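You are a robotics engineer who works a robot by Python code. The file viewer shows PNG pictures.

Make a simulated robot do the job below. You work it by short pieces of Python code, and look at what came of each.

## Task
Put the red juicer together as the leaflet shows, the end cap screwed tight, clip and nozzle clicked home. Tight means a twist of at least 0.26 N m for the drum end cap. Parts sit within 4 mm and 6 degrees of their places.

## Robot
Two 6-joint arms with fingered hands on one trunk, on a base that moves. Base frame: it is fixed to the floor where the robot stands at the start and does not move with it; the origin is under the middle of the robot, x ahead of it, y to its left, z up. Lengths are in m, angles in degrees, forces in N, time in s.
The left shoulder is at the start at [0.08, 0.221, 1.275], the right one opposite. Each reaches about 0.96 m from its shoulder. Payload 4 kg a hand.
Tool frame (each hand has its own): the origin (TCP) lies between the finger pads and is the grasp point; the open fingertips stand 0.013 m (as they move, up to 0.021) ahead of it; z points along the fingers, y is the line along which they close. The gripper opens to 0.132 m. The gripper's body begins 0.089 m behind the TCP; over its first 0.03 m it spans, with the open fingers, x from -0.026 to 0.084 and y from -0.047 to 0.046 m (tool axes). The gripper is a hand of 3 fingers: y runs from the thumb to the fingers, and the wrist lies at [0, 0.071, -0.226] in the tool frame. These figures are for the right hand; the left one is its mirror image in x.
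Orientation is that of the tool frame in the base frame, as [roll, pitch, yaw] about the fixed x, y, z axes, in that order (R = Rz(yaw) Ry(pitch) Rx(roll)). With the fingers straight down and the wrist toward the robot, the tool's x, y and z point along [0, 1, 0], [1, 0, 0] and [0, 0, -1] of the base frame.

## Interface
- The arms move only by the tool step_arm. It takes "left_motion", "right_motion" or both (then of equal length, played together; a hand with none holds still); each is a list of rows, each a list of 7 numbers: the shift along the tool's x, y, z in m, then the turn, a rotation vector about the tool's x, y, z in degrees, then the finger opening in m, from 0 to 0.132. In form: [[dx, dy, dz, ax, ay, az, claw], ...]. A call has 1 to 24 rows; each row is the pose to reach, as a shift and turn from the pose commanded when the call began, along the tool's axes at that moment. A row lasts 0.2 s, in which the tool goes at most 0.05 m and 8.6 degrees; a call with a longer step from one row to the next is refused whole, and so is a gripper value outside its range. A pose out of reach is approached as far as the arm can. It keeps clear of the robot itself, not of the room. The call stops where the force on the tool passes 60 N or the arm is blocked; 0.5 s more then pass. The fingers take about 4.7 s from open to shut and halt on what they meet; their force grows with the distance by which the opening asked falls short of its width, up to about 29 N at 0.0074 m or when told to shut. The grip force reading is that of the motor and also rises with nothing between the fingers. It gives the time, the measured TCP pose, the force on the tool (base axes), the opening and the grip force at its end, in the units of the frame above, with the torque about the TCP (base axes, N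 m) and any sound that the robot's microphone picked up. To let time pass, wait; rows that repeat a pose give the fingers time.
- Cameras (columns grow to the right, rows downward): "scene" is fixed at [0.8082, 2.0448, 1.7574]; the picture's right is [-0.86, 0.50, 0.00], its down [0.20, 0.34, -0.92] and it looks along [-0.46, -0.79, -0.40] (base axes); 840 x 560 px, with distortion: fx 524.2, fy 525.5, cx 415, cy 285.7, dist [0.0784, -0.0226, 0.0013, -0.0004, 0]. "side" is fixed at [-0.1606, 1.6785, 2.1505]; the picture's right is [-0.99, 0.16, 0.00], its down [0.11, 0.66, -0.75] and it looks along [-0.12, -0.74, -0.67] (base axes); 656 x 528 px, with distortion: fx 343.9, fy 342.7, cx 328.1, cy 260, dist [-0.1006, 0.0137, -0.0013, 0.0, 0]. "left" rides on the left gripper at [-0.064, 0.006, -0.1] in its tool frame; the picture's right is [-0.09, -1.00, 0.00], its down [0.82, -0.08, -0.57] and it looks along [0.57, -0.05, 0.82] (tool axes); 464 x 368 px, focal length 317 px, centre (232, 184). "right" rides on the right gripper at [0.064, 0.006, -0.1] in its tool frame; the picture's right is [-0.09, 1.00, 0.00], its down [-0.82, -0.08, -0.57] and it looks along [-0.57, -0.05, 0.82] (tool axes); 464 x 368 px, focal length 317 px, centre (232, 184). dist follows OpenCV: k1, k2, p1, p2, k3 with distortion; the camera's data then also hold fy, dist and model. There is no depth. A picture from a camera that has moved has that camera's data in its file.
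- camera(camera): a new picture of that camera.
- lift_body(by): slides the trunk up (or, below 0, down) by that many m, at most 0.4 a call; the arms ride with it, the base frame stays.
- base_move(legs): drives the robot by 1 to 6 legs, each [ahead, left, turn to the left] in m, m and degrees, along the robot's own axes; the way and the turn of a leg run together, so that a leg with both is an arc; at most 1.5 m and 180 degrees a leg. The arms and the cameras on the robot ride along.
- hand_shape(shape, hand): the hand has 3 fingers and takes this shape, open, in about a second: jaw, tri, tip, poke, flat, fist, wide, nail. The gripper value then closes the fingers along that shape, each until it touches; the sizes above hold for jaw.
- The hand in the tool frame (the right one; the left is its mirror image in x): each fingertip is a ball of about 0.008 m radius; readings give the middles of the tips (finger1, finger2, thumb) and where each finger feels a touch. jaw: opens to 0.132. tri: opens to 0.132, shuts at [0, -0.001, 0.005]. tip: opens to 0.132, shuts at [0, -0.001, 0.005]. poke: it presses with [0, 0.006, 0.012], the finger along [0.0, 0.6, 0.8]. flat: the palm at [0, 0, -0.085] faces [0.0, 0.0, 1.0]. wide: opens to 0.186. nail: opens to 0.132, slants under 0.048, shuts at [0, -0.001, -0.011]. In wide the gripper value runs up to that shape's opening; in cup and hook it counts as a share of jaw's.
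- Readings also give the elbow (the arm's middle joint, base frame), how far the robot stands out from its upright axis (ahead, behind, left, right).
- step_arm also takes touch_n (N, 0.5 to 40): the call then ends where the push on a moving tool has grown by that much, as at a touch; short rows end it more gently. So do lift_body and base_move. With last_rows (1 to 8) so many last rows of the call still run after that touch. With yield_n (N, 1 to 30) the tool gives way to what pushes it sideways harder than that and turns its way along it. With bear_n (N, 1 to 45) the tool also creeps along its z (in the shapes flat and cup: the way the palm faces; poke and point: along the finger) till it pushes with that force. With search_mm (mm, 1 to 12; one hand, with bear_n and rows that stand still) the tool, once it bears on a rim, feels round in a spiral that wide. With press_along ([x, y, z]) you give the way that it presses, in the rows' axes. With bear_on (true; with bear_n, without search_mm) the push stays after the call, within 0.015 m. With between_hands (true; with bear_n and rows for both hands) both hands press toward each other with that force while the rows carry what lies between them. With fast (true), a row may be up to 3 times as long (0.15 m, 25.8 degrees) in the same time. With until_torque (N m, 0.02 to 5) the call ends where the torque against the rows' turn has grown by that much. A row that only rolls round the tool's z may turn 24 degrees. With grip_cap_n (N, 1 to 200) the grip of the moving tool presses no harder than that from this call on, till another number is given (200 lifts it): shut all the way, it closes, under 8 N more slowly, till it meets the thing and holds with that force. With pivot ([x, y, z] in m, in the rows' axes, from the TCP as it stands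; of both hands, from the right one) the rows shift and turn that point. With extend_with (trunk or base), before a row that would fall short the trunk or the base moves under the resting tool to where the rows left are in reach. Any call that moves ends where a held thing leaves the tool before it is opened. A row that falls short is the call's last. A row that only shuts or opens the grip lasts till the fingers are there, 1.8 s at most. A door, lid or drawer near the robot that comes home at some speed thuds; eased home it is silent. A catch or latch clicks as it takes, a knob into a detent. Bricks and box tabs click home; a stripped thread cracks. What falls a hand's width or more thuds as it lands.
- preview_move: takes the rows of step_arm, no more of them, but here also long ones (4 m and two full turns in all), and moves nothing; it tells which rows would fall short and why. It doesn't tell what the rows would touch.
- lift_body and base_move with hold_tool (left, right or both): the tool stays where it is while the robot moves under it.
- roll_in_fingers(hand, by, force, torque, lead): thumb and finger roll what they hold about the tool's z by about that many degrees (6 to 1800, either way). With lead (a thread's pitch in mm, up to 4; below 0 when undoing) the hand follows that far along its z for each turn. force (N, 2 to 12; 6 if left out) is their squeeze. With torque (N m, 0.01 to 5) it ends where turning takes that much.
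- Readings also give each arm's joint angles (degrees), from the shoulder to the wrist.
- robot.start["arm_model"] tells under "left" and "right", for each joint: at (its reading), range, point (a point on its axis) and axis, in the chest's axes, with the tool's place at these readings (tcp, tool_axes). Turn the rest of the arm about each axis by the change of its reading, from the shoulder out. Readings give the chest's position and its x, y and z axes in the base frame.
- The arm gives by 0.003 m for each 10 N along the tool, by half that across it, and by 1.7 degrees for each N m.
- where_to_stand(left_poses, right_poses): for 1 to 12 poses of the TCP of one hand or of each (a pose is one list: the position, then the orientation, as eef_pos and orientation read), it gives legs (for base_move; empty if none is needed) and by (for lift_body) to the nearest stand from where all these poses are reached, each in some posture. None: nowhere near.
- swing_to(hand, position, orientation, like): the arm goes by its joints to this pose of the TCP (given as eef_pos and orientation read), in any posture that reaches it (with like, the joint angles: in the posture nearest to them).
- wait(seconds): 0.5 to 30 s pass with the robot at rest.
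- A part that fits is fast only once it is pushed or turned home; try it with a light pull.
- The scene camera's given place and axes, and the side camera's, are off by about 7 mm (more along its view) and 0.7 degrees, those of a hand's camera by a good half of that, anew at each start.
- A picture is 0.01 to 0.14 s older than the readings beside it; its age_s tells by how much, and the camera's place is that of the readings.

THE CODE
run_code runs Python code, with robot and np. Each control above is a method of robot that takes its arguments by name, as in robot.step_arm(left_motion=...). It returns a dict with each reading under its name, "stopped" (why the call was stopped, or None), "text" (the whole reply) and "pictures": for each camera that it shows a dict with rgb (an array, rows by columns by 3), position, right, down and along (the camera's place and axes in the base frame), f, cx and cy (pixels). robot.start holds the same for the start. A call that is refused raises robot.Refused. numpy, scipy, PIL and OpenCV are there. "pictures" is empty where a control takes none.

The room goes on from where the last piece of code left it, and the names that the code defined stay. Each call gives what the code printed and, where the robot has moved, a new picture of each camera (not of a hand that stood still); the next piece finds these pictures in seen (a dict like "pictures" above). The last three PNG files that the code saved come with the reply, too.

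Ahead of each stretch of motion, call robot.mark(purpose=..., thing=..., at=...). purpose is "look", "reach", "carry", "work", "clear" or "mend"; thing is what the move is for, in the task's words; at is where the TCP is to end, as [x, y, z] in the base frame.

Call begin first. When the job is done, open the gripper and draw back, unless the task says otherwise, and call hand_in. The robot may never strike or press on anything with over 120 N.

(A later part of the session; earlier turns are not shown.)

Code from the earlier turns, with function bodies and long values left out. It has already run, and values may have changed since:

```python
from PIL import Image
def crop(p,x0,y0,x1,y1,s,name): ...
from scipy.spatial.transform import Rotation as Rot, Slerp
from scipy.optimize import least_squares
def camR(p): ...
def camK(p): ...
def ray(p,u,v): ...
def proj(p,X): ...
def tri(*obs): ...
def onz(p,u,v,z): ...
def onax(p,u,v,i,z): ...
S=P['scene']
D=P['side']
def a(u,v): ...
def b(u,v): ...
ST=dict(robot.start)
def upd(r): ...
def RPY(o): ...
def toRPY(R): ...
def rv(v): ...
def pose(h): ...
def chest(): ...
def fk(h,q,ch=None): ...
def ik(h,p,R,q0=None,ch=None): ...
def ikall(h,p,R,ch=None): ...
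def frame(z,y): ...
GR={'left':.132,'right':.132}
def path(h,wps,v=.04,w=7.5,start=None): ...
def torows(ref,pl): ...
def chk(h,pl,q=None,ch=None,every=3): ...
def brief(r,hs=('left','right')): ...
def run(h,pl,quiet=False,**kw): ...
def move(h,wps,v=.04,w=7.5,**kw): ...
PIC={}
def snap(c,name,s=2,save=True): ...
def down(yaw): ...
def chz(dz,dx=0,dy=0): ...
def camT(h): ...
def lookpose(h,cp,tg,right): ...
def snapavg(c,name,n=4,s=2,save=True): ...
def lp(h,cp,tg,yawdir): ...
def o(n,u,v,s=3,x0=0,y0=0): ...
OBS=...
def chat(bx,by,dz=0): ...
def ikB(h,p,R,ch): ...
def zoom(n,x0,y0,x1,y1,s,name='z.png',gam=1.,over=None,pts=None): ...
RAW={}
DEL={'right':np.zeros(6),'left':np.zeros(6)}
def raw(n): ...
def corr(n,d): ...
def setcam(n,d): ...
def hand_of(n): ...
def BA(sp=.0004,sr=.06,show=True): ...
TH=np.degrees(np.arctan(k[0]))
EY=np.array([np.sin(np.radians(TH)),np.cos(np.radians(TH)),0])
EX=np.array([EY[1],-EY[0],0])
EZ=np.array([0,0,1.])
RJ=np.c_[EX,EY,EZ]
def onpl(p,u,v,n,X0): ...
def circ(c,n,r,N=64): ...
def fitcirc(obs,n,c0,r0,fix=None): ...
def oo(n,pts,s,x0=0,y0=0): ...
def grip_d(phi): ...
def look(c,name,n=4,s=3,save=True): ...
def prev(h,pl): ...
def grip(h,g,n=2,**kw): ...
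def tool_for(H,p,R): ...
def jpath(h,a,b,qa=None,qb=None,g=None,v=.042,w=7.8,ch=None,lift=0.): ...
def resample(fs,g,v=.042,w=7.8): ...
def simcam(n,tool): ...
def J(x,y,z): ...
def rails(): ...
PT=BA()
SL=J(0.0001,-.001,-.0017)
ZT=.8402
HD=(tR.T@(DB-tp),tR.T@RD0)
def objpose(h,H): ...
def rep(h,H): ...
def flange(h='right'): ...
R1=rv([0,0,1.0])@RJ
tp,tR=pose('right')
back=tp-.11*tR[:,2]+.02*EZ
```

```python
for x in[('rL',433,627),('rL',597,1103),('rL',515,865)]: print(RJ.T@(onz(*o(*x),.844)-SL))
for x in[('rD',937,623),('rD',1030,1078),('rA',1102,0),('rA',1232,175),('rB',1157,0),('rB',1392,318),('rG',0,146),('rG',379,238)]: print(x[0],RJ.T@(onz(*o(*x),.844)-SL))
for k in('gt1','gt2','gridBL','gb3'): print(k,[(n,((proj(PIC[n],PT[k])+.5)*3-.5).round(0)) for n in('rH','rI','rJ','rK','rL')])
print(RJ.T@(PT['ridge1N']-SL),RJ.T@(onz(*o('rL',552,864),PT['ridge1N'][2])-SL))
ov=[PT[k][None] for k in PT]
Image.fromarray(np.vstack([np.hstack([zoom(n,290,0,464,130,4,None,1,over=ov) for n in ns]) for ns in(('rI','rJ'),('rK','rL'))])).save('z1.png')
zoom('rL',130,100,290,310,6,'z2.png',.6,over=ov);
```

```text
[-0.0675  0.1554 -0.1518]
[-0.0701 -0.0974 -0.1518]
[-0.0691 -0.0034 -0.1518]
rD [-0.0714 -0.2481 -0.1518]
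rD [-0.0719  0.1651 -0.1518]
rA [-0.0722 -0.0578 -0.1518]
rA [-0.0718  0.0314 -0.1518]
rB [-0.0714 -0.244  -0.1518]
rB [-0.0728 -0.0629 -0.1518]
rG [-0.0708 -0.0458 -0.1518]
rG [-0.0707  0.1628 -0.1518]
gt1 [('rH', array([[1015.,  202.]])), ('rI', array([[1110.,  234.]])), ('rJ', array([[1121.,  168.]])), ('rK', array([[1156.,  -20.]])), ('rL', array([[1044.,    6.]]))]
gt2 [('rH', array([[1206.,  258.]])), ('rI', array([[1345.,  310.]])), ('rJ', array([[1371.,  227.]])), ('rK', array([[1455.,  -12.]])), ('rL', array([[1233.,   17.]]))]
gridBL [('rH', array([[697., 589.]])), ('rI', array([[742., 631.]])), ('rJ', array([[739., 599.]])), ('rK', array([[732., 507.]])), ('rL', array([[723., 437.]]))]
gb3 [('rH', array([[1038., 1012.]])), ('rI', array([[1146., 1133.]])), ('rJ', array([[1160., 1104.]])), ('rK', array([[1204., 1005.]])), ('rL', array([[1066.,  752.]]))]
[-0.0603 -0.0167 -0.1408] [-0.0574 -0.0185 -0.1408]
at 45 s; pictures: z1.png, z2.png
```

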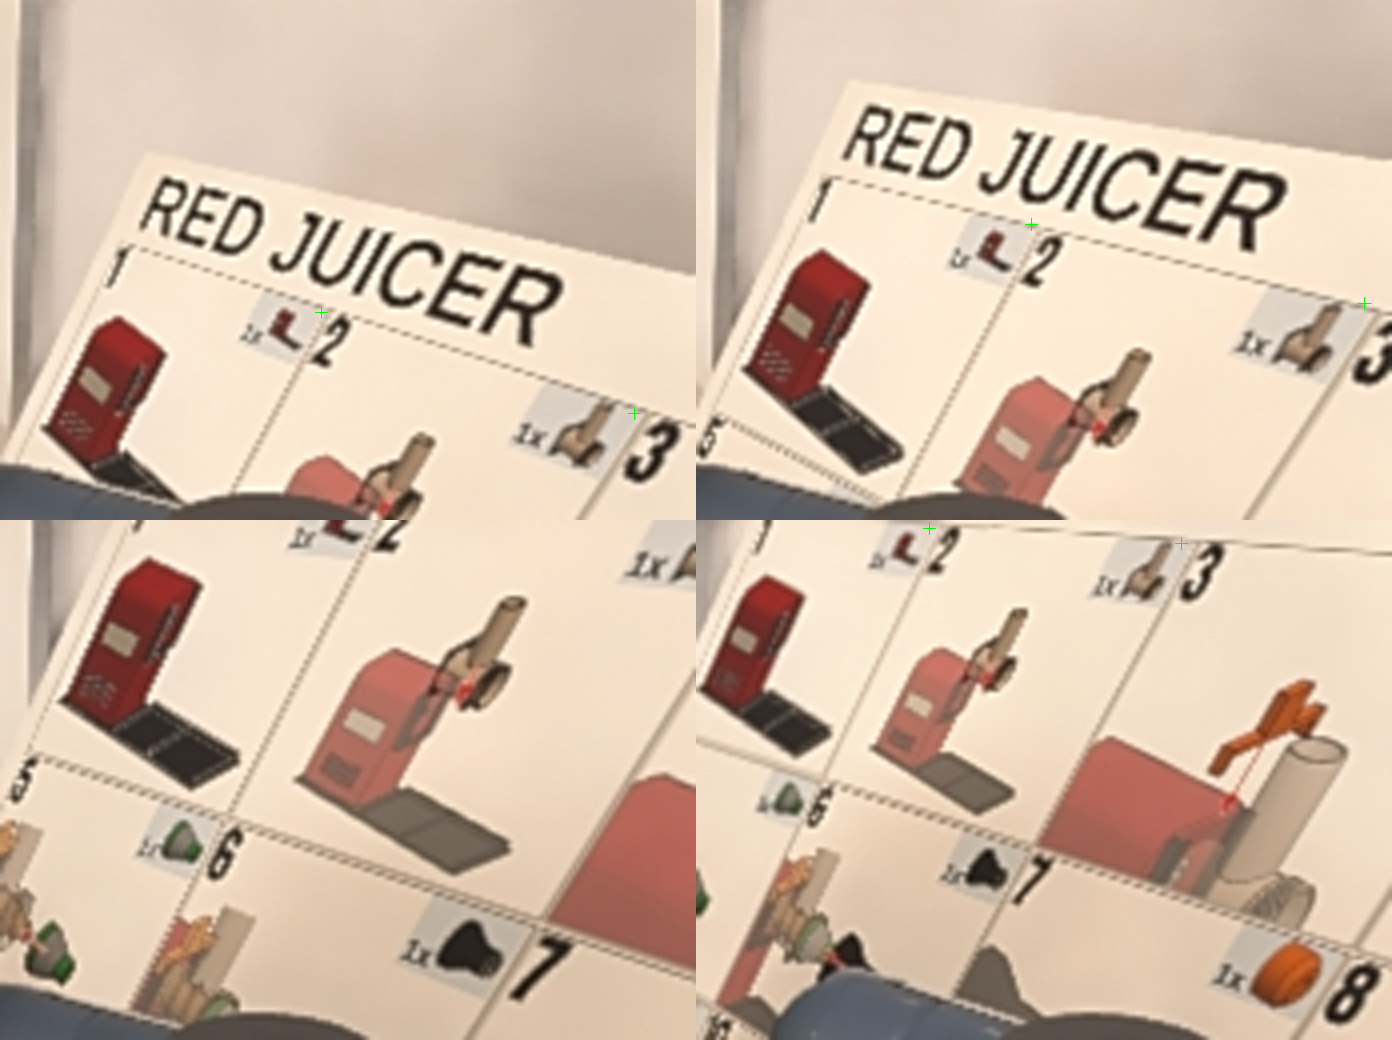

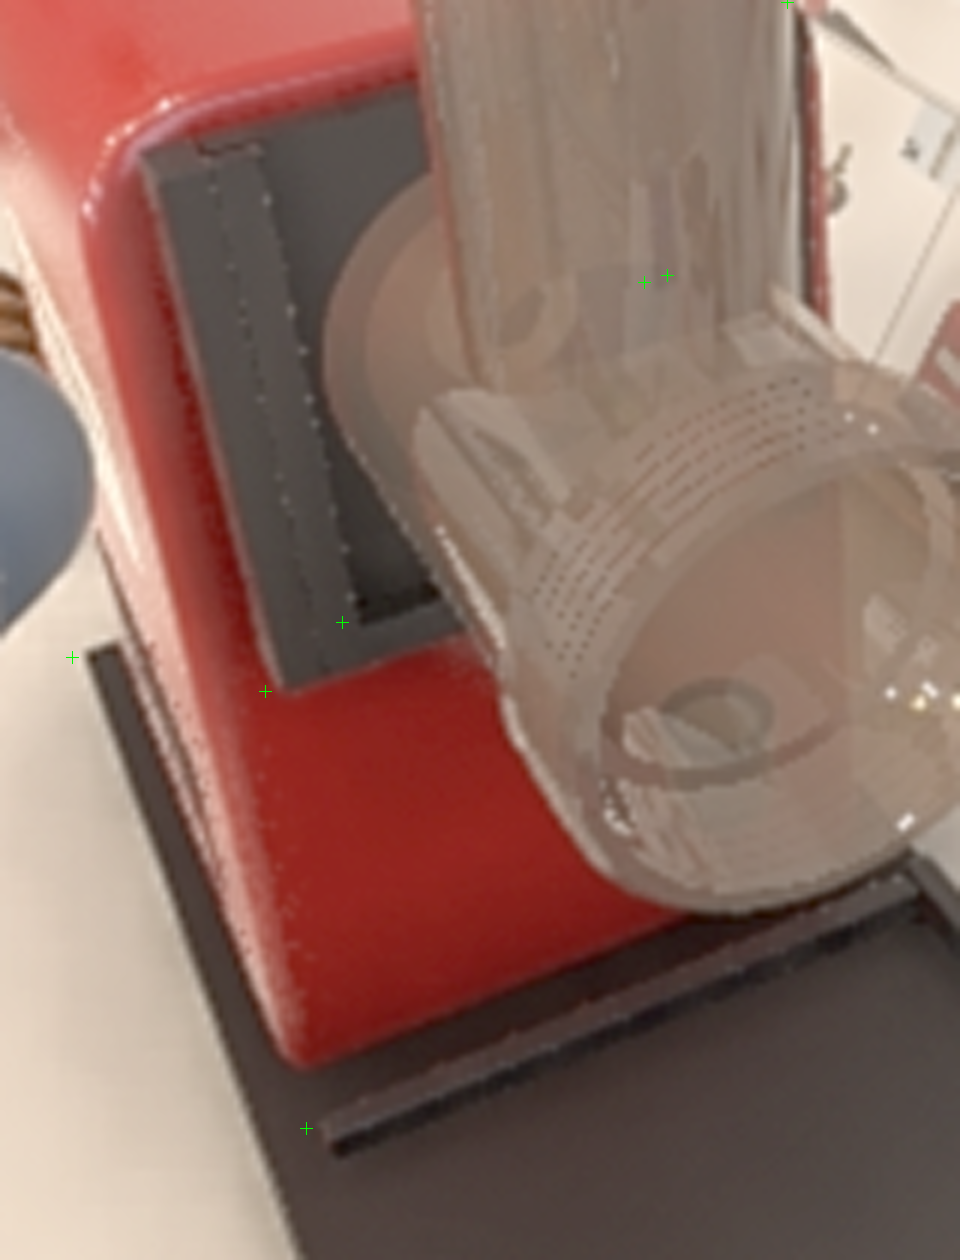

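```python
OBS['botoutN']+=[('rL',283,690,6,130,100)];OBS['inbotN']+=[('rL',359,625,6,130,100)]
OBS['gt1']+=[('rL',938-696,527-520,4,290,0),('rI',331,312,4,290,0),('rJ',1040-696,226,4,290,0)]
OBS['gt2']+=[('rL',1190-696,541-520,4,290,0),('rI',647,413,4,290,0),('rJ',1377-696,311,4,290,0)]
OBS['railNtop']=[('rH',170,320,8,105,215),('rI',296,612,8,115,235),('rJ',270,571,8,105,215),('rL',157,178,6,130,100)]
OBS.pop('plateNL')
PT=BA(.0006,.12,show=False)
for k in('botoutN','inbotN','railNtop','railFout','railFback'):print(k,RJ.T@(PT[k]-SL))
print(PT['leafBR'],PT['stand'],PT['flFR'])
cl=[]
def ad(n,x0,y0,L):
    for (u,v,*m) in L: cl.append((o(n,u,v,8,x0,y0),m))
# model point: (side far=+1, end +y=+1, level 0 foot 1 bar 2 tab)
ad('rB',160,0,[(70,68,1,-1,1),(722,630,-1,1,1),(672,685,1,1,1),(305,355,1,-1,2),(475,532,1,1,2),(527,472,-1,1,2)])
ad('rC',335,115,[(55,242,1,-1,0),(110,198,-1,-1,0),(102,297,1,-1,1),(157,254,-1,-1,1),(420,654,1,1,1),(471,617,-1,1,1),(305,525,1,-1,2),(358,488,-1,-1,2)])
ad('rD',140,110,[(82,205,1,-1,1),(163,188,-1,-1,1),(188,127,-1,-1,0),(108,148,1,-1,0),(333,822,1,1,1),(400,806,-1,1,1),(146,567,1,-1,2),(222,552,-1,-1,2),(218,737,1,1,2),(288,718,-1,1,2)])
ad('rE',35,60,[(82,35,1,-1,0),(265,40,-1,-1,0),(76,92,1,-1,1),(275,95,-1,-1,1)])
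def cpt(x,m):
    s,e,l=m;return np.array([x[0],x[1],0])+rv([0,0,x[2]])@[s*x[3],e*[x[4],x[4],x[5]][l],[x[8],x[6],x[7]][l]]
s=least_squares(lambda x:np.concatenate([proj(ob[0],cpt(x,m))[0]-ob[1:] for ob,m in cl]),[.63,-.5,0,.006,.053,.014,.865,.89,.84],x_scale='jac')
CL=s.x;print(CL,s.fun.std())
```

```text
right [ 0.0025 -0.0025  0.0036 -0.0963  0.0328 -0.269 ] [0.0009 0.0009 0.001  0.1547 0.1411 0.1242]
left [-0. -0.  0.  0. -0.  0.] [0.0025 0.0025 0.0025 0.3    0.3    0.3   ]
rms px 0.30368517780751036
botoutN [-0.047  -0.0118 -0.0481]
inbotN [-0.0332 -0.012  -0.0403]
railNtop [-0.047  -0.0123  0.0391]
railFout [ 0.0482 -0.0115  0.0399]
railFback [ 0.0481 -0.0005  0.0387]
[ 0.693  -0.3393  0.8421] [ 0.8814 -0.3523  0.8437] [ 0.573  -0.5307  0.8434]
[ 0.6271 -0.5213 -7.9133  0.0055  0.0541  0.0142  0.861   0.8891  0.8419] 0.5023249177397121
at 45 s; pictures: none, as the robot has not moved
```

```python
SL=J(.0006,-.0007,0)
CP=np.array([CL[0],CL[1],.8815]);Rc=down(180+CL[2])
print(ikB('right',CP,Rc,chest()),[ikB('right',J(0,-.006,z),down(270-TH),chest()) for z in(.064,.17)])
a_=pose('right');b_=(CP+.085*EZ,Rc)
pl=jpath('right',a_,b_,qb=[-20,30,0,60,-40,-80,-90],g=.05,lift=.03)
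chk('right',pl,every=2)
for p_,R_,g in pl[::2]: print(RJ.T@(p_-SL),R_[:,2].round(2),R_[:,1].round(2))
```

```text
[] [[[-52, 61, 0, 16, -38, -58, -110]], [[-52, 55, 0, 46, -33, -78, -125]]]
0 [ 0.514 -0.306  1.061] [-21.  10.   0.  69.  85. -83. -14.] err0.0 dq7 elb [ 0.17 -0.65  1.18] wr [ 0.48 -0.54  1.08]
2 [ 0.516 -0.3    1.04 ] [-21.  13.   0.  69.  71. -86. -17.] err0.0 dq7 elb [ 0.19 -0.65  1.19] wr [ 0.5  -0.53  1.1 ]
4 [ 0.519 -0.304  1.017] [-21.  16.   0.  67.  58. -89. -21.] err0.0 dq7 elb [ 0.21 -0.64  1.19] wr [ 0.52 -0.52  1.12]
6 [ 0.526 -0.316  0.995] [-22.  19.   0.  65.  45. -93. -26.] err0.0 dq7 elb [ 0.23 -0.63  1.2 ] wr [ 0.54 -0.51  1.13]
8 [ 0.536 -0.338  0.974] [-22.  22.   0.  63.  31. -97. -32.] err0.0 dq7 elb [ 0.25 -0.62  1.21] wr [ 0.56 -0.5   1.15]
10 [ 0.55  -0.37   0.956] [-22.  26.   0.  59.  17. -99. -39.] err0.0 dq7 elb [ 0.27 -0.61  1.23] wr [ 0.58 -0.49  1.16]
12 [ 0.569 -0.408  0.946] [ -22.   30.    0.   55.    2. -101.  -46.] err0.0 dq7 elb [ 0.28 -0.61  1.24] wr [ 0.6  -0.48  1.17]
14 [ 0.59  -0.452  0.944] [ -23.   34.    0.   49.  -12. -101.  -52.] err0.0 dq7 elb [ 0.3  -0.6   1.26] wr [ 0.61 -0.47  1.18]
16 [ 0.614 -0.498  0.955] [ -23.   39.    0.   43.  -27. -102.  -57.] err0.0 dq7 elb [ 0.32 -0.59  1.28] wr [ 0.63 -0.46  1.19]
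17 [ 0.627 -0.521  0.966] [ -23.   41.    0.   39.  -34. -102.  -59.] err0.0 dq7 elb [ 0.33 -0.58  1.29] wr [ 0.64 -0.45  1.19]
[-0.0463 -0.147   0.0651] [ 0.43  0.9  -0.05] [ 0.9  -0.42  0.12]
[-0.0453 -0.1414  0.044 ] [ 0.34  0.93 -0.15] [ 0.9  -0.28  0.32]
[-0.0416 -0.1446  0.0217] [ 0.26  0.92 -0.28] [ 0.87 -0.1   0.49]
[-0.0344 -0.1567 -0.0006] [ 0.18  0.89 -0.42] [0.8  0.11 0.59]
[-0.023  -0.1783 -0.0218] [ 0.11  0.82 -0.57] [0.7  0.34 0.63]
[-0.0068 -0.2089 -0.0395] [ 0.06  0.7  -0.71] [0.58 0.56 0.59]
[ 0.0137 -0.2465 -0.0502] [ 0.02  0.54 -0.84] [0.44 0.75 0.49]
[ 0.0375 -0.2884 -0.0515] [-0.    0.35 -0.94] [0.31 0.89 0.33]
[ 0.0644 -0.3331 -0.0404] [-0.01  0.12 -0.99] [0.19 0.97 0.12]
at 45 s; pictures: none, as the robot has not moved
```

```python
def axial(roll):  # tool z along EY; roll 0: camera on top; negative: anticlockwise seen from the hand
    return frame(EY,EX)@rv([0,0,roll])
def rollrange(p,ch):
    q0=None
    for q in ikB('right',p,axial(-90),ch): q0=np.array(q,float)
    if q0 is None: return None
    out=[]
    for s in(-1,1):
        q=q0;a=-90
        while abs(a+90)<300:
            q2,e=ik('right',p,axial(a+10*s),q,ch)
            if e>1 or q2[3]<10: break
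            q=q2;a+=10*s
        out.append((a,q.round(0).astype(int).tolist()))
    return out
for b in[(.1,-.40,0),(.1,-.47,0),(.2,-.42,0),(.1,-.47,-.15),(.2,-.42,-.15)]:
    ch=chat(*b);print(b)
    print('  clip',ikB('right',CP,Rc,ch),ikB('right',J(0,-.006,.064),down(270-TH),ch))
    print('  screen',ikB('right',[.893,-.514,.9],down(235),ch),'cap',ikB('right',[.735,-.47,.9],down(235),ch))
    print('  roll',rollrange(J(0,-.15,0),ch))
```

```text
(0.1, -0.4, 0)
  clip [[-20, 19, 0, 61, -35, -100, -62]] [[-55, 29, 0, 75, -33, -82, -124]]
  screen [] cap [[-21, 27, 0, 51, -38, -60, -110]]
  roll [(-150, [-16, -5, 0, 78, 82, -33, -159]), (10, [-10, 27, 0, 24, 78, -114, -32])]
(0.1, -0.47, 0)
  clip [[-28, 25, 0, 52, -32, -101, -54]] [[-59, 41, 0, 56, -35, -78, -116]]
  screen [] cap [[-28, 35, 0, 38, -41, -60, -100]]
  roll [(-150, [-27, -1, 0, 74, 83, -23, -156]), (0, [-19, 31, 0, 19, 78, -104, -41])]
(0.2, -0.42, 0)
  clip [[-28, 5, 0, 80, -33, -108, -58]] [[-65, 24, 0, 83, -37, -90, -117]]
  screen [[-17, 43, 0, 24, -43, -48, -104]] cap [[-28, 12, 0, 75, -37, -70, -109]]
  roll [(-150, [-27, -18, 0, 89, 86, -22, -159]), (200, [-28, -18, 0, 87, 109, -21, 171])]
(0.1, -0.47, -0.15)
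  clip [] [[-59, 46, 0, 72, -35, -95, -128]]
  screen [] cap [[-28, 30, 0, 72, -35, -83, -119]]
  roll [(-180, [-28, -7, 0, 99, 82, -19, -172]), (170, [-28, -6, 0, 97, 107, -20, 156])]
(0.2, -0.42, -0.15)
  clip [] [[-65, 33, 0, 96, -39, -107, -131]]
  screen [[-17, 33, 0, 67, -31, -75, -127]] cap [[-28, 13, 0, 99, -35, -90, -124]]
  roll [(-170, [-28, -24, 0, 115, 67, -20, -150]), (170, [-28, -23, 0, 111, 115, -21, 148])]
at 45 s; pictures: none, as the robot has not moved
```

```python
for z in(.2,.25,.3): print('base front',onz(*o('rD',1160,262),z),onz(*o('rD',1185,175),z),onz(*o('rD',1392,205),z))
print('legs',onz(S,270,521,0),onz(S,224,380,0),onz(D,207,376,0),onz(D,227,268,0),'box',onz(S,177,455,0),onz(S,113,471,0))
print('base',[onz(S,u,v,.03).round(2) for u,v in[(292,432),(322,468),(398,445)]])
print('auger',onz(*o('rL',352,417),.865),onz(*o('rL',337,460),.865),tri(o('rL',352,417),a(886,565) if callable(a) else None))
ch=chat(.2,-.42)
for yaw in(240,270,300): print(yaw,ikB('left',[.53,.2,1.05],down(yaw),ch),ikB('left',[.53,.14,.865],down(yaw),ch))
for t in(30,45,60,75,90):
    Rl=rv(-t*EY)@down(90-TH);print(t,Rl[:,2].round(2),ikB('left',J(0,-.2,0),Rl,ch),ikB('left',J(0,-.11,0),Rl,ch))
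```

```text
base front [ 0.1594 -0.2289  0.2   ] [ 0.1297 -0.3082  0.2   ] [-0.0593 -0.2087  0.2   ]
base front [ 0.1765 -0.2526  0.25  ] [ 0.1483 -0.3279  0.25  ] [-0.0308 -0.2335  0.25  ]
base front [ 0.1936 -0.2764  0.3   ] [ 0.167  -0.3475  0.3   ] [-0.0024 -0.2583  0.3   ]
legs [0.4952 0.3271 0.    ] [ 0.4377 -0.8343  0.    ] [0.4794 0.3628 0.    ] [ 0.3975 -0.7409  0.    ] box [ 0.7635 -0.2905  0.    ] [ 1.0239 -0.3303  0.    ]
base [array([ 0.25, -0.13,  0.03]), array([0.21, 0.18, 0.03]), array([-0.16,  0.23,  0.03])]
auger [0.5179 0.2252 0.865 ] [0.4978 0.1688 0.865 ] (array([0.5244, 0.2109, 0.8702]), [0.0075, 0.0075])
240 [[66, 16, 0, 94, 43, -109, 99]] [[63, 8, 0, 74, 40, -85, 82]]
270 [[66, 11, 0, 101, 36, -92, 122]] [[62, 2, 0, 81, 38, -67, 108]]
300 [[62, 7, 0, 106, 20, -78, 150]] [[58, -2, 0, 86, 23, -49, 142]]
30 [ 0.5  -0.03 -0.87] [[-35, -15, 0, 120, 6, -114, 34]] [[-17, -21, 0, 125, 3, -114, 14]]
45 [ 0.71 -0.04 -0.71] [[-43, -23, 0, 123, -3, -96, 39]] [[-21, -30, 0, 127, -1, -92, 17]]
60 [ 0.86 -0.05 -0.5 ] [[-52, -29, 0, 121, -15, -78, 50]] [[-27, -38, 0, 125, -8, -69, 25]]
75 [ 0.96 -0.06 -0.26] [[-62, -31, 0, 114, -32, -66, 68]] [[-36, -41, 0, 118, -24, -49, 44]]
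90 [ 1.   -0.06 -0.  ] [[-70, -30, 0, 103, -53, -62, 89]] [[-45, -41, 0, 108, -54, -39, 77]]
at 45 s; pictures: none, as the robot has not moved
```

```python
def handpts(h,g):
    sx=1 if h=='right' else -1;t=g/2+.008;L=[]
    k1=min(t+.016,.076);k2=min(t+.035,.072)
    for x,s in[(.012,1),(-.012,1),(0,-1)]:
        L+=[(x,s*t,.005,.009),(x,s*k1,-.012,.012),(x,s*(k1+k2)/2,-.026,.012),(x,s*k2,-.042,.013),(x,s*(k2+.035)/2,-.065,.013)]
    L+=[(0,.025,-.112,.03),(0,-.025,-.112,.03),(0,.03,-.16,.04),(0,.071,-.226,.06),(sx*.066,.006,-.104,.02)]
    return np.array(L)
def dbox(P,c,R,hs):
    d=np.abs((P-c)@R)-hs;return np.linalg.norm(np.maximum(d,0),axis=1)+np.minimum(d.max(1),0)
def dcyl(P,a,b,r):
    a=np.array(a,float);b=np.array(b,float);L=np.linalg.norm(b-a);n=(b-a)/L;t=(P-(a+b)/2)@n
    d=np.c_[np.linalg.norm(P-(a+b)/2-t[:,None]*n,axis=1)-r,np.abs(t)-L/2]
    return np.linalg.norm(np.maximum(d,0),axis=1)+np.minimum(d.max(1),0)
def vc(x,y,h,r): return lambda P:dcyl(P,[x,y,ZT],[x,y,ZT+h],r)
OB={'table':lambda P:dbox(P,np.array([.72,-.25,ZT-.04]),RJ,[.31,.6,.04]),
'body':lambda P:dbox(P,J(0,.07,-.053),RJ,[.061,.081,.102]),
'drum':lambda P:dcyl(P,J(0,0,0),J(0,-.1,0),.033),'chute':lambda P:dcyl(P,J(0,-.051,0),J(0,-.051,.114),.021),
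'leaf':lambda P:dbox(P,np.array([.783,-.135,.976]),RJ@rv([0,30,0]),[.004,.21,.158]),
'cap':vc(.735,-.47,.087,.037),'hopper':vc(.745,-.635,.055,.07),'screen':vc(.893,-.514,.07,.027),'nozzle':vc(.69,-.785,.03,.021),
'blue':lambda P:dbox(P,np.array([.57,-.725,ZT+.025]),RJ,[.06,.08,.025]),'pusher':vc(.665,.055,.14,.02),'bin':vc(.70,.23,.085,.075),'jug':vc(.9,.27,.085,.075)}
def clear(h,pl,skip=(),extra=None,g=None):
    best={}
    for i,(p,R,gg) in enumerate(pl):
        H=handpts(h,max(gg,.03) if g is None else g)
        if extra is not None: H=np.vstack([H,extra])
        Pw=H[:,:3]@R.T+p
        for k,f in OB.items():
            if k in skip: continue
            d=(f(Pw)-H[:,3]).min()
            if d<best.get(k,(9,))[0]: best[k]=(round(float(d),3),i)
    print(h,len(pl),'rows; clearance',{k:v for k,v in best.items() if v[0]<.06})
def run2(plL,plR,**kw):
    n=max(len(plL),len(plR));pls={'left':plL+[plL[-1]]*(n-len(plL)),'right':plR+[plR[-1]]*(n-len(plR))}
    ref={h:pose(h) for h in pls};k=int(np.ceil(n/24));m=int(np.ceil(n/k))
    for i in range(0,n,m):
        r=upd(robot.step_arm(**{h+'_motion':torows(ref[h],pls[h][i:i+m]) for h in pls},**kw))
        for h in pls: ref[h]=pls[h][i:i+m][-1][:2];GR[h]=pls[h][i:i+m][-1][2]
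        if r['stopped']: break
    brief(r);return r
bs=ST['robot x, y, heading'];sh=np.array([.2-bs[0],-.42-bs[1],0])
plR=jpath('right',pose('right'),(CP+.075*EZ-sh,rv([0,-8,0])@Rc),qb=[-28,5,0,80,-33,-108,-58],g=.05,lift=.03,v=.03,w=5.5)
plL=jpath('left',pose('left'),(np.array([.53,.22,1.06])-sh,down(268)),qb=[66,11,0,101,36,-92,122],g=.08)
chk('right',plR,every=6);clear('right',plR,g=.06);chk('left',plL,every=4);clear('left',plL,g=.13)
```

```text
0 [ 0.504 -0.308  1.067] [-21.   8.   0.  72.  87. -83. -13.] err0.0 dq4 elb [ 0.16 -0.66  1.18] wr [ 0.47 -0.54  1.08]
6 [ 0.449 -0.311  1.031] [-23.   5.   0.  81.  61. -91. -20.] err0.0 dq4 elb [ 0.15 -0.66  1.18] wr [ 0.46 -0.53  1.12]
12 [ 0.417 -0.355  0.984] [ -25.    4.    0.   89.   32. -101.  -32.] err0.0 dq5 elb [ 0.14 -0.66  1.17] wr [ 0.45 -0.52  1.15]
18 [ 0.414 -0.439  0.946] [ -27.    2.    0.   94.    2. -108.  -45.] err0.0 dq5 elb [ 0.13 -0.67  1.17] wr [ 0.43 -0.51  1.17]
24 [ 0.428 -0.552  0.95 ] [ -30.   -0.    0.   98.  -32. -113.  -58.] err0.0 dq6 elb [ 0.11 -0.67  1.17] wr [ 0.41 -0.5   1.18]
25 [ 0.43  -0.571  0.957] [ -30.   -1.    0.   99.  -38. -114.  -60.] err0.0 dq6 elb [ 0.11 -0.67  1.17] wr [ 0.41 -0.5   1.18]
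right 26 rows; clearance {'drum': (0.057, 2)}
0 [0.531 0.226 1.065] [  42.   34.    0.   68.  -25. -103.  -33.] err0.0 dq7 elb [ 0.26 -0.09  1.25] wr [0.51 0.14 1.28]
4 [0.503 0.26  1.072] [  46.   30.    0.   73.  -15. -102.   -7.] err0.0 dq6 elb [ 0.23 -0.09  1.24] wr [0.47 0.16 1.28]
8 [0.457 0.28  1.074] [  51.   27.    0.   78.   -4. -100.   20.] err0.0 dq7 elb [ 0.21 -0.09  1.23] wr [0.43 0.17 1.28]
12 [0.407 0.279 1.068] [ 55.  24.   0.  84.   7. -99.  46.] err0.0 dq6 elb [ 0.19 -0.1   1.22] wr [0.38 0.18 1.28]
16 [0.364 0.254 1.058] [ 59.  20.   0.  89.  18. -97.  73.] err0.0 dq6 elb [ 0.17 -0.11  1.21] wr [0.34 0.18 1.28]
20 [0.338 0.21  1.053] [ 63.  17.   0.  94.  29. -96. 100.] err0.0 dq7 elb [ 0.15 -0.12  1.2 ] wr [0.29 0.18 1.28]
23 [0.333 0.17  1.06 ] [ 67.  14.   0.  98.  37. -94. 120.] err0.0 dq7 elb [ 0.13 -0.13  1.19] wr [0.26 0.17 1.29]
left 24 rows; clearance {}
at 45 s; pictures: none, as the robot has not moved
```

```python
robot.mark(purpose='reach',thing='clip',at=CP.tolist())
r=run2(plL,plR)
if not r['stopped']:
    look('right','rM',3,save=False);look('left','lA',3,save=False)
    r=upd(robot.base_move(legs=[[float(sh[0]),float(sh[1]),0]]));brief(r);print(r['robot x, y, heading'])
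    look('right','rN',save=False);look('left','lB')
    def clipwire(x): return [np.array([cpt(x,(s,e,l)) for s,e in[(1,1),(1,-1),(-1,-1),(-1,1),(1,1)]]) for l in(0,1,2)]
    zoom('rN',0,0,464,368,3,'z1.png',1,over=clipwire(CL))
```

```text
t 52.2 stopped: None
left eef_pos=[0.33, 0.1687, 1.0632] orientation=[-179.9, 0.0, -92.2] wrist_force=[0.5, 0.2, -0.7] moment=[0.05, -0.01, -0.02] width=0.0799 grip_force=0.1 joint angles=[67.0, 13.7, 0.0, 99.5, 37.1, -95.1, 120.3]
right eef_pos=[0.4303, -0.5716, 0.9564] orientation=[178.8, 8.1, 172.2] wrist_force=[-0.3, 0.6, 0.2] moment=[-0.03, 0.01, -0.01] width=0.0512 grip_force=0.0 joint angles=[-29.9, -1.0, 0.0, 99.5, -37.9, -113.9, -60.4]
   left joints allow a turn about the tool's z of : [30.0, -50.0]
   right joints allow a turn about the tool's z of : [0.0, -110.0]
t 54.8 stopped: None
left eef_pos=[0.5305, 0.2201, 1.0636] orientation=[-179.8, 0.0, -92.2] wrist_force=[0.4, 0.7, -0.8] moment=[-0.01, 0.01, -0.03] width=0.0799 grip_force=0.0 joint angles=[67.1, 13.8, 0.0, 99.5, 37.2, -95.2, 120.2]
right eef_pos=[0.6291, -0.5223, 0.9558] orientation=[178.8, 8.3, 172.3] wrist_force=[-1.0, 0.1, -0.2] moment=[0.01, -0.01, 0.0] width=0.0512 grip_force=0.0 joint angles=[-29.9, -1.1, 0.0, 99.5, -37.9, -113.9, -60.3]
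[0.2025, -0.4198, 0.1]
at 55 s; pictures: scene, right, left, side, lB.png, z1.png
```

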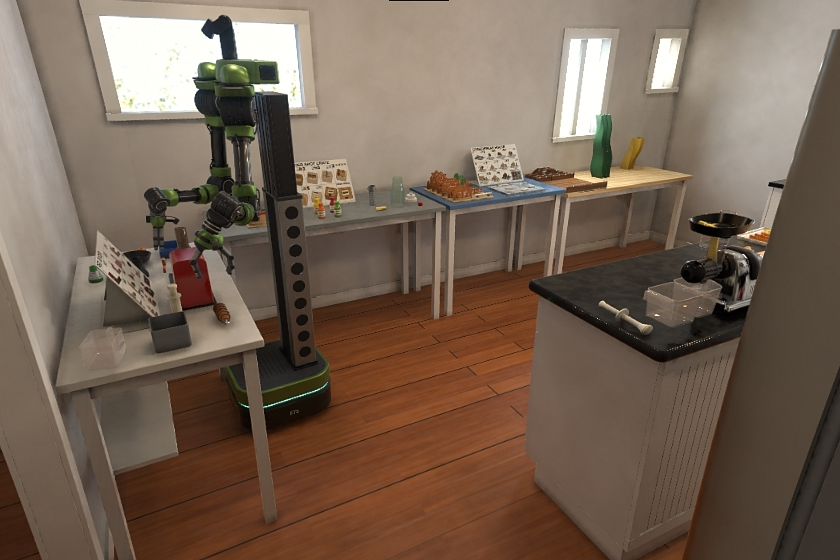

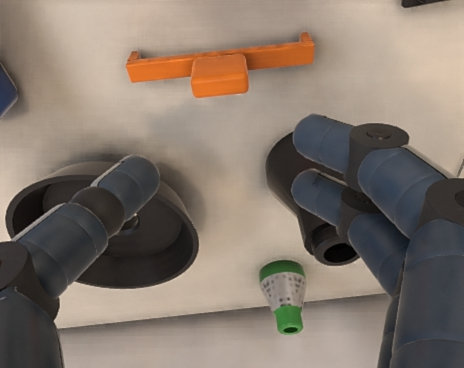

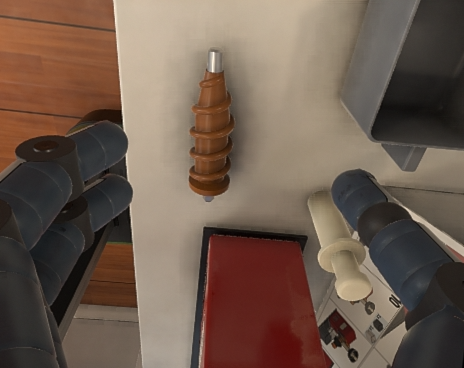

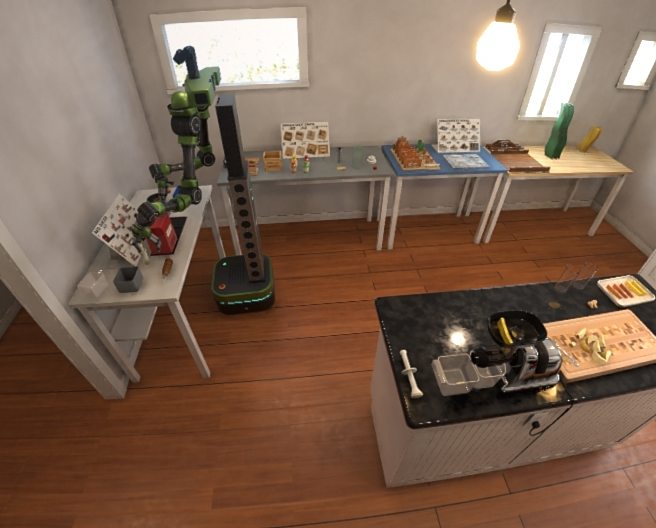

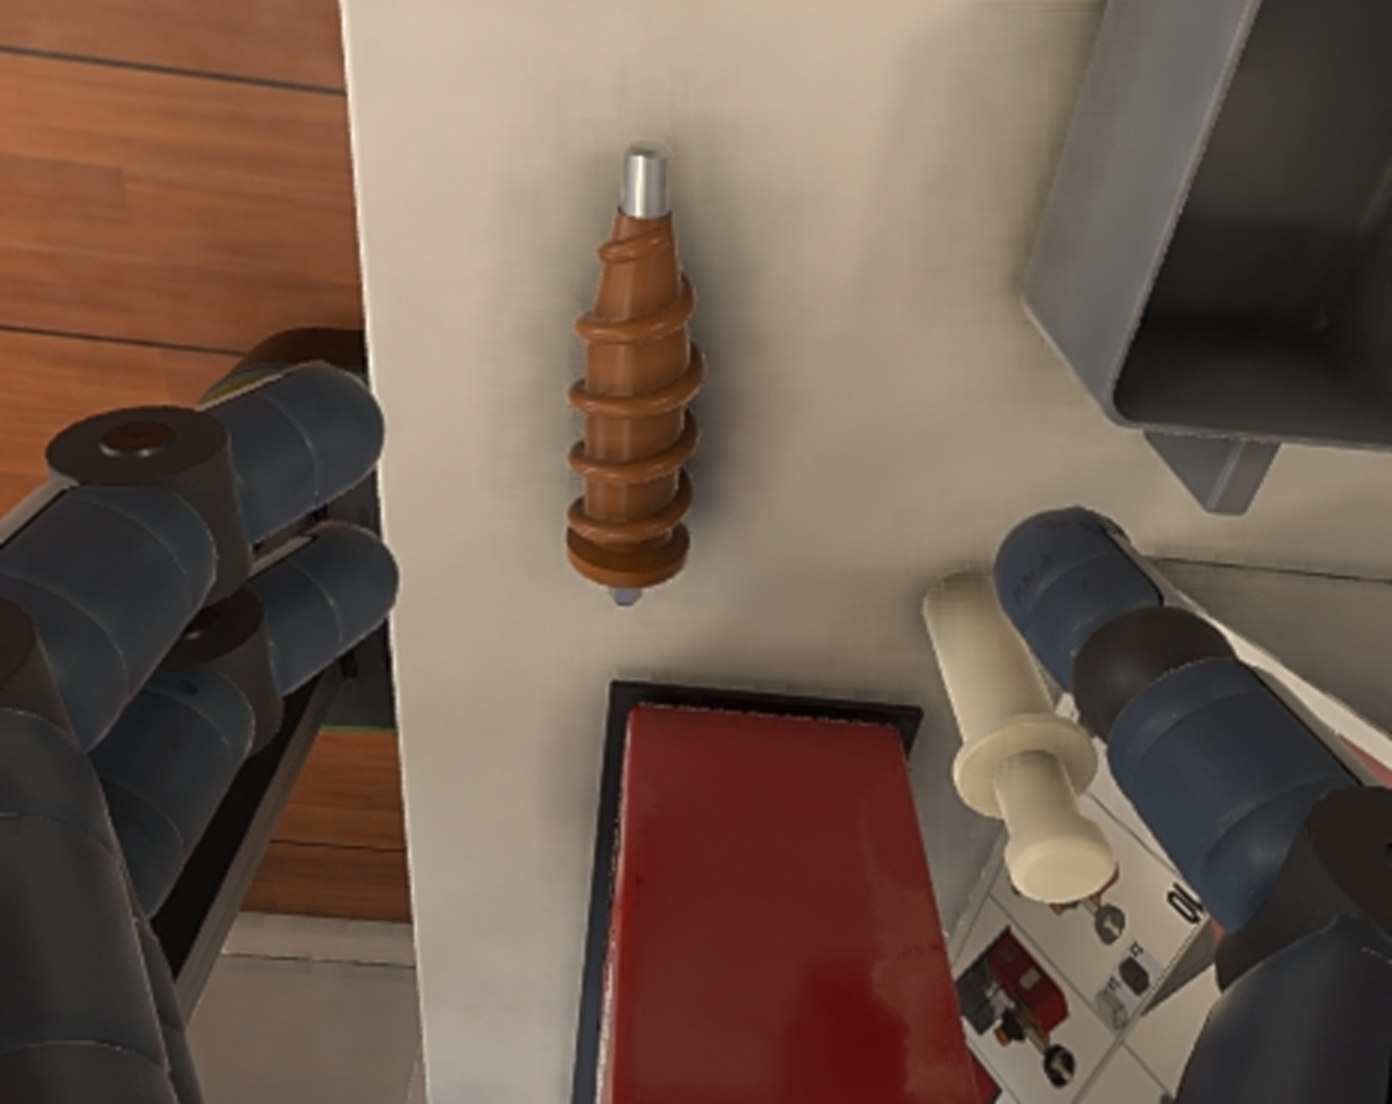

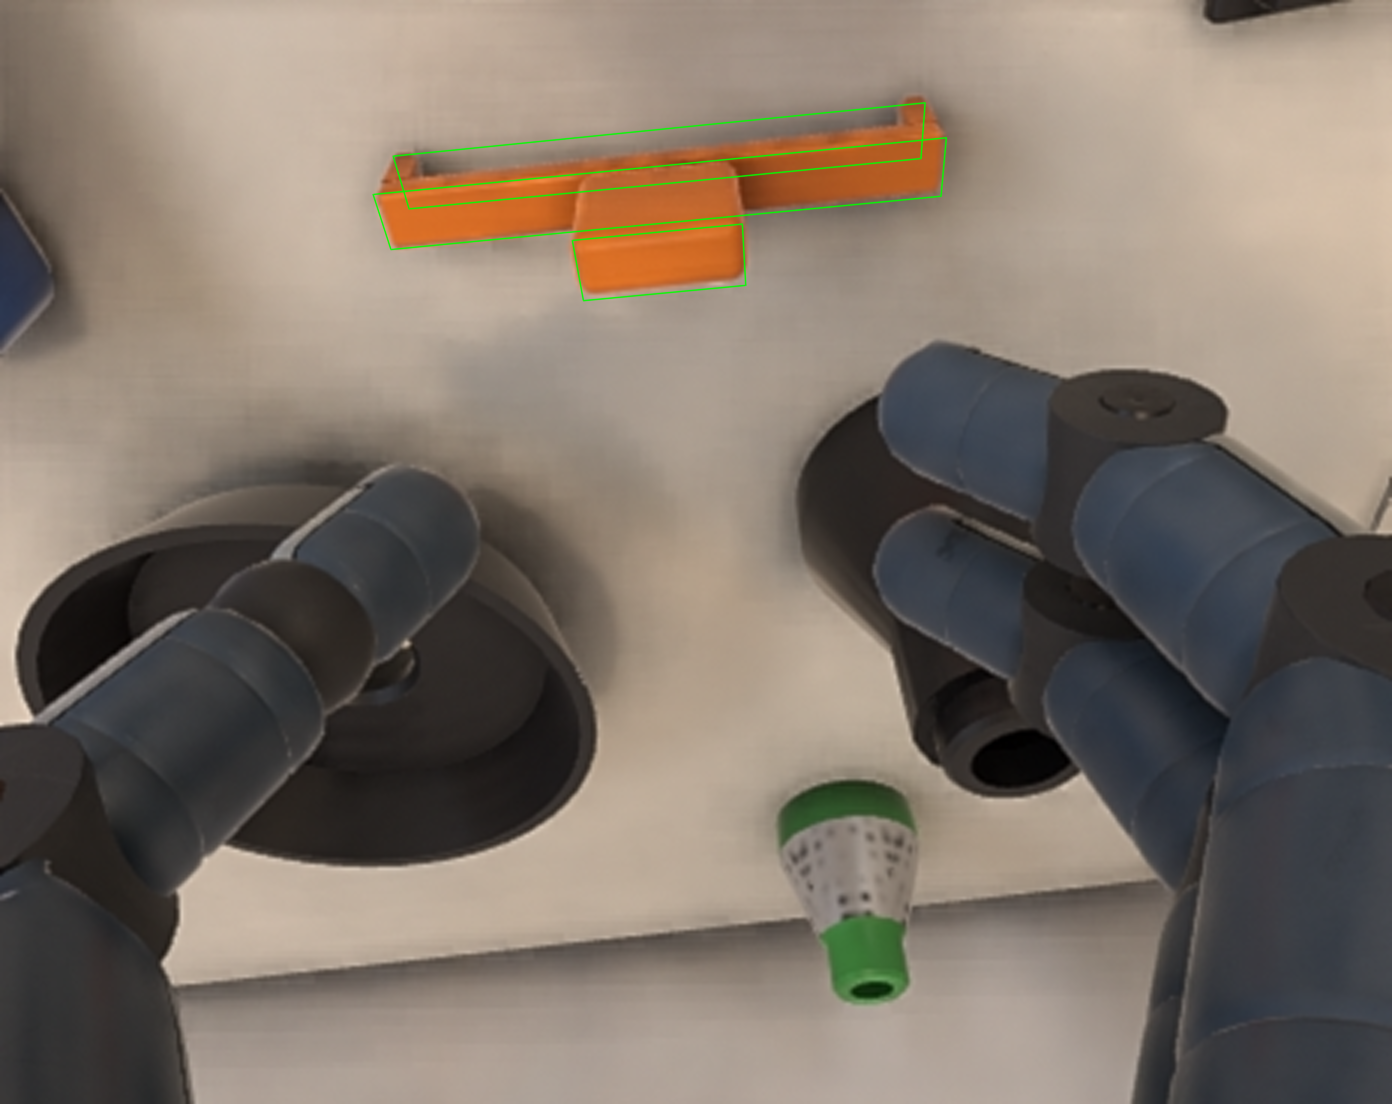

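```python
CP=np.array([CL[0]-.0004,CL[1],.8815])-.0018*Rc[:,1]
move('right',[(CP+.03*EZ,Rc,.042),(CP,Rc,.042,.012)],v=.02)
look('right','rO',save=False)
zoom('rO',100,90,400,290,4,'z1.png',1,over=clipwire(CL));
tp,tR=pose('right');print(tR.T@(np.array([CL[0],CL[1],.877])-tp))
```

```text
t 56.4 stopped: None
right eef_pos=[0.6279, -0.5229, 0.8809] orientation=[179.9, -0.4, 171.9] wrist_force=[-0.2, 0.3, -0.2] moment=[-0.01, -0.02, 0.02] width=0.0409 grip_force=0.0 joint angles=[-27.7, 4.0, 0.0, 81.5, -33.1, -108.5, -58.5]
   right joints allow a turn about the tool's z of : [10.0, -110.0]
[0.001  0.0015 0.0039]
at 56 s; pictures: scene, right, side, z1.png
```

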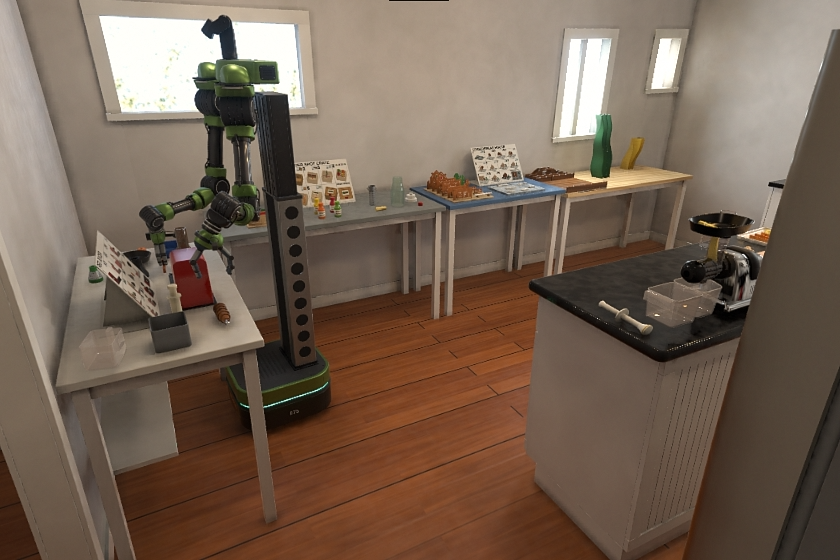

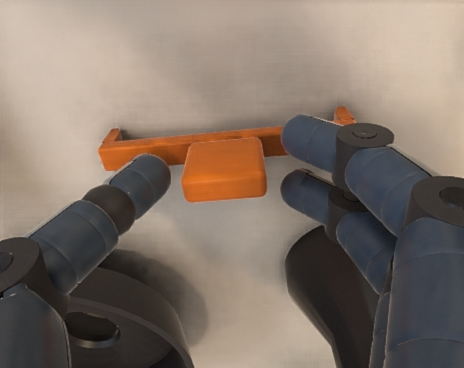

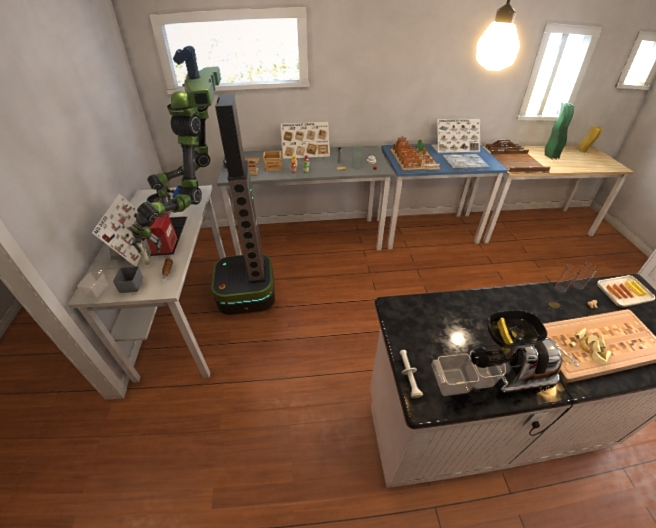

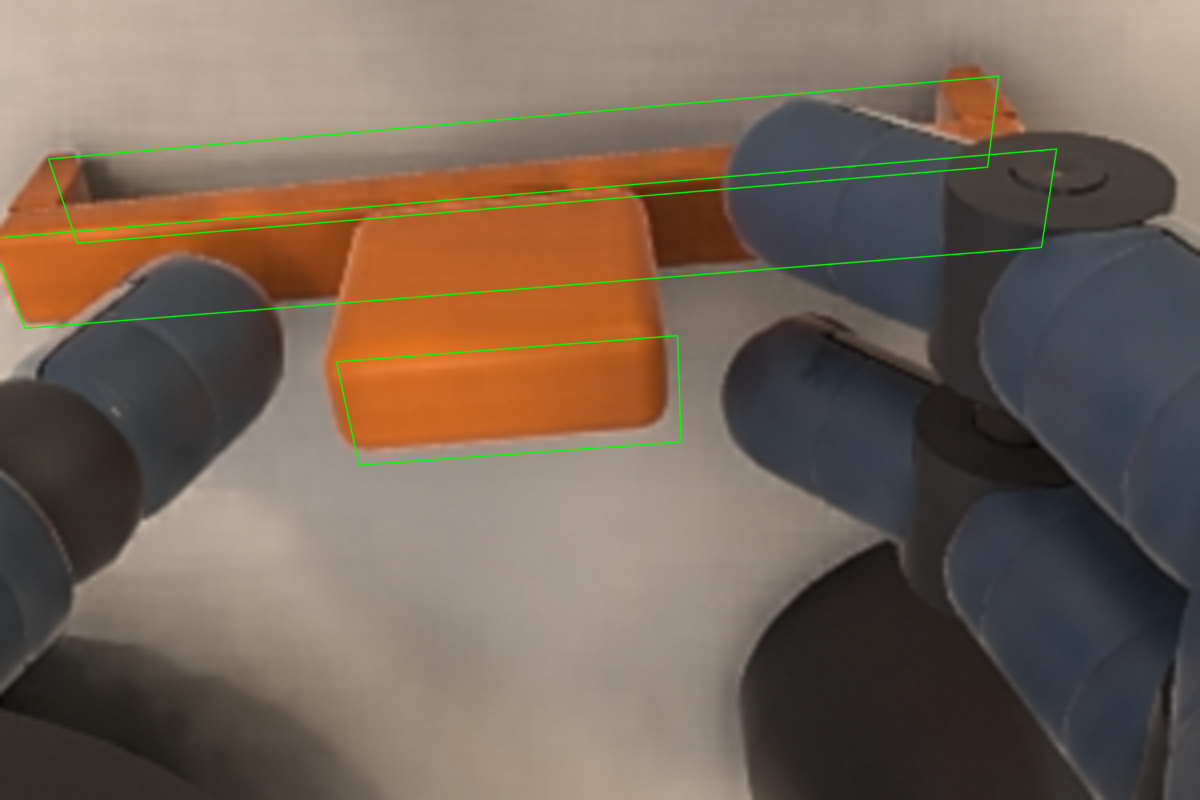

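```python
def toolcam(h):
    ns=[n for n in PIC if n[0]==h[0] and 'tool' in PIC[n] and n in RAW]
    cs=[];Rs=[]
    for n in ns:
        c,R=corr(n,DEL[h]);tp,tR=PIC[n]['tool'];cs.append(tR.T@(c-tp));Rs.append(tR.T@R)
    R=Rot.from_matrix(Rs).mean().as_matrix()
    return dict(position=np.mean(cs,0),right=R[:,0],down=R[:,1],along=R[:,2],f=317.4,cx=232.,cy=184.)
TC={'right':toolcam('right')};print(TC)
print(ST['right_fingertips'])
ft=np.array([[.012,.0283,.005],[-.012,.0283,.005],[0,-.0293,.0035]])
print((proj(TC['right'],ft)+.5-[100,90])*4-.5)
def tpic(n): return dict(TC[hand_of(n)],rgb=PIC[n]['rgb'])
def to(n,u,v,s=3,x0=0,y0=0): return (tpic(n),x0+(u+.5)/s-.5,y0+(v+.5)/s-.5)
for u,v in[(47,156),(75,153),(945,67),(978,65)]: print('foot',onz(*to('rO',u,v,4,100,90),.0405))
for u,v in[(25,323),(300,299),(700,262)]: print('bar far',onz(*to('rO',u,v,4,100,90),.0205))
```

```text
{'right': {'position': array([ 0.0637,  0.0086, -0.0949]), 'right': array([-0.0894,  0.996 ,  0.0023]), 'down': array([-0.8142, -0.0718, -0.5762]), 'along': array([-0.5737, -0.0534,  0.8173]), 'f': 317.4, 'cx': 232.0, 'cy': 184.0}}
[[0.0123, 0.0289, 0.0054], [-0.0122, 0.0291, 0.0052], [-0.0003, -0.0298, 0.0044]]
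[[811.8571 183.7792]
 [802.4827 405.3257]
 [190.3898 355.5827]]
foot [ 0.005  -0.0534  0.0405]
foot [ 0.0051 -0.05    0.0405]
foot [0.0067 0.0495 0.0405]
foot [0.0067 0.0531 0.0405]
bar far [-0.0053 -0.0526  0.0205]
bar far [-0.0049 -0.0224  0.0205]
bar far [-0.0041  0.0201  0.0205]
at 56 s; pictures: none, as the robot has not moved
```

```python
grip('right',0.,2,grip_cap_n=11)
look('right','rP',save=False)
zoom('rP',90,90,390,290,4,'z1.png',1);
```

```text
t 58.1 stopped: None
right eef_pos=[0.628, -0.5225, 0.881] orientation=[-180.0, -0.3, 171.9] wrist_force=[0.9, 0.2, -0.5] moment=[0.05, -0.01, 0.0] width=0.0214 grip_force=7.9 joint angles=[-27.7, 4.0, 0.0, 81.5, -33.1, -108.5, -58.4]
   left_mean force : [-0.12, 0.14, 0.11]
   right_mean force : [-0.06, -0.26, 0.03]
   right_touch : [[0.0059, 0.0186, 0.0054], [-0.005, 0.0157, 0.0032], [0.0001, -0.0109, 0.0034]]
   right joints allow a turn about the tool's z of : [10.0, -110.0]
[[0.0119, 0.0207, 0.0051], [-0.0118, 0.0146, 0.0038], [0.0003, -0.0179, 0.0027]]
at 58 s; pictures: scene, right, side, z1.png
```

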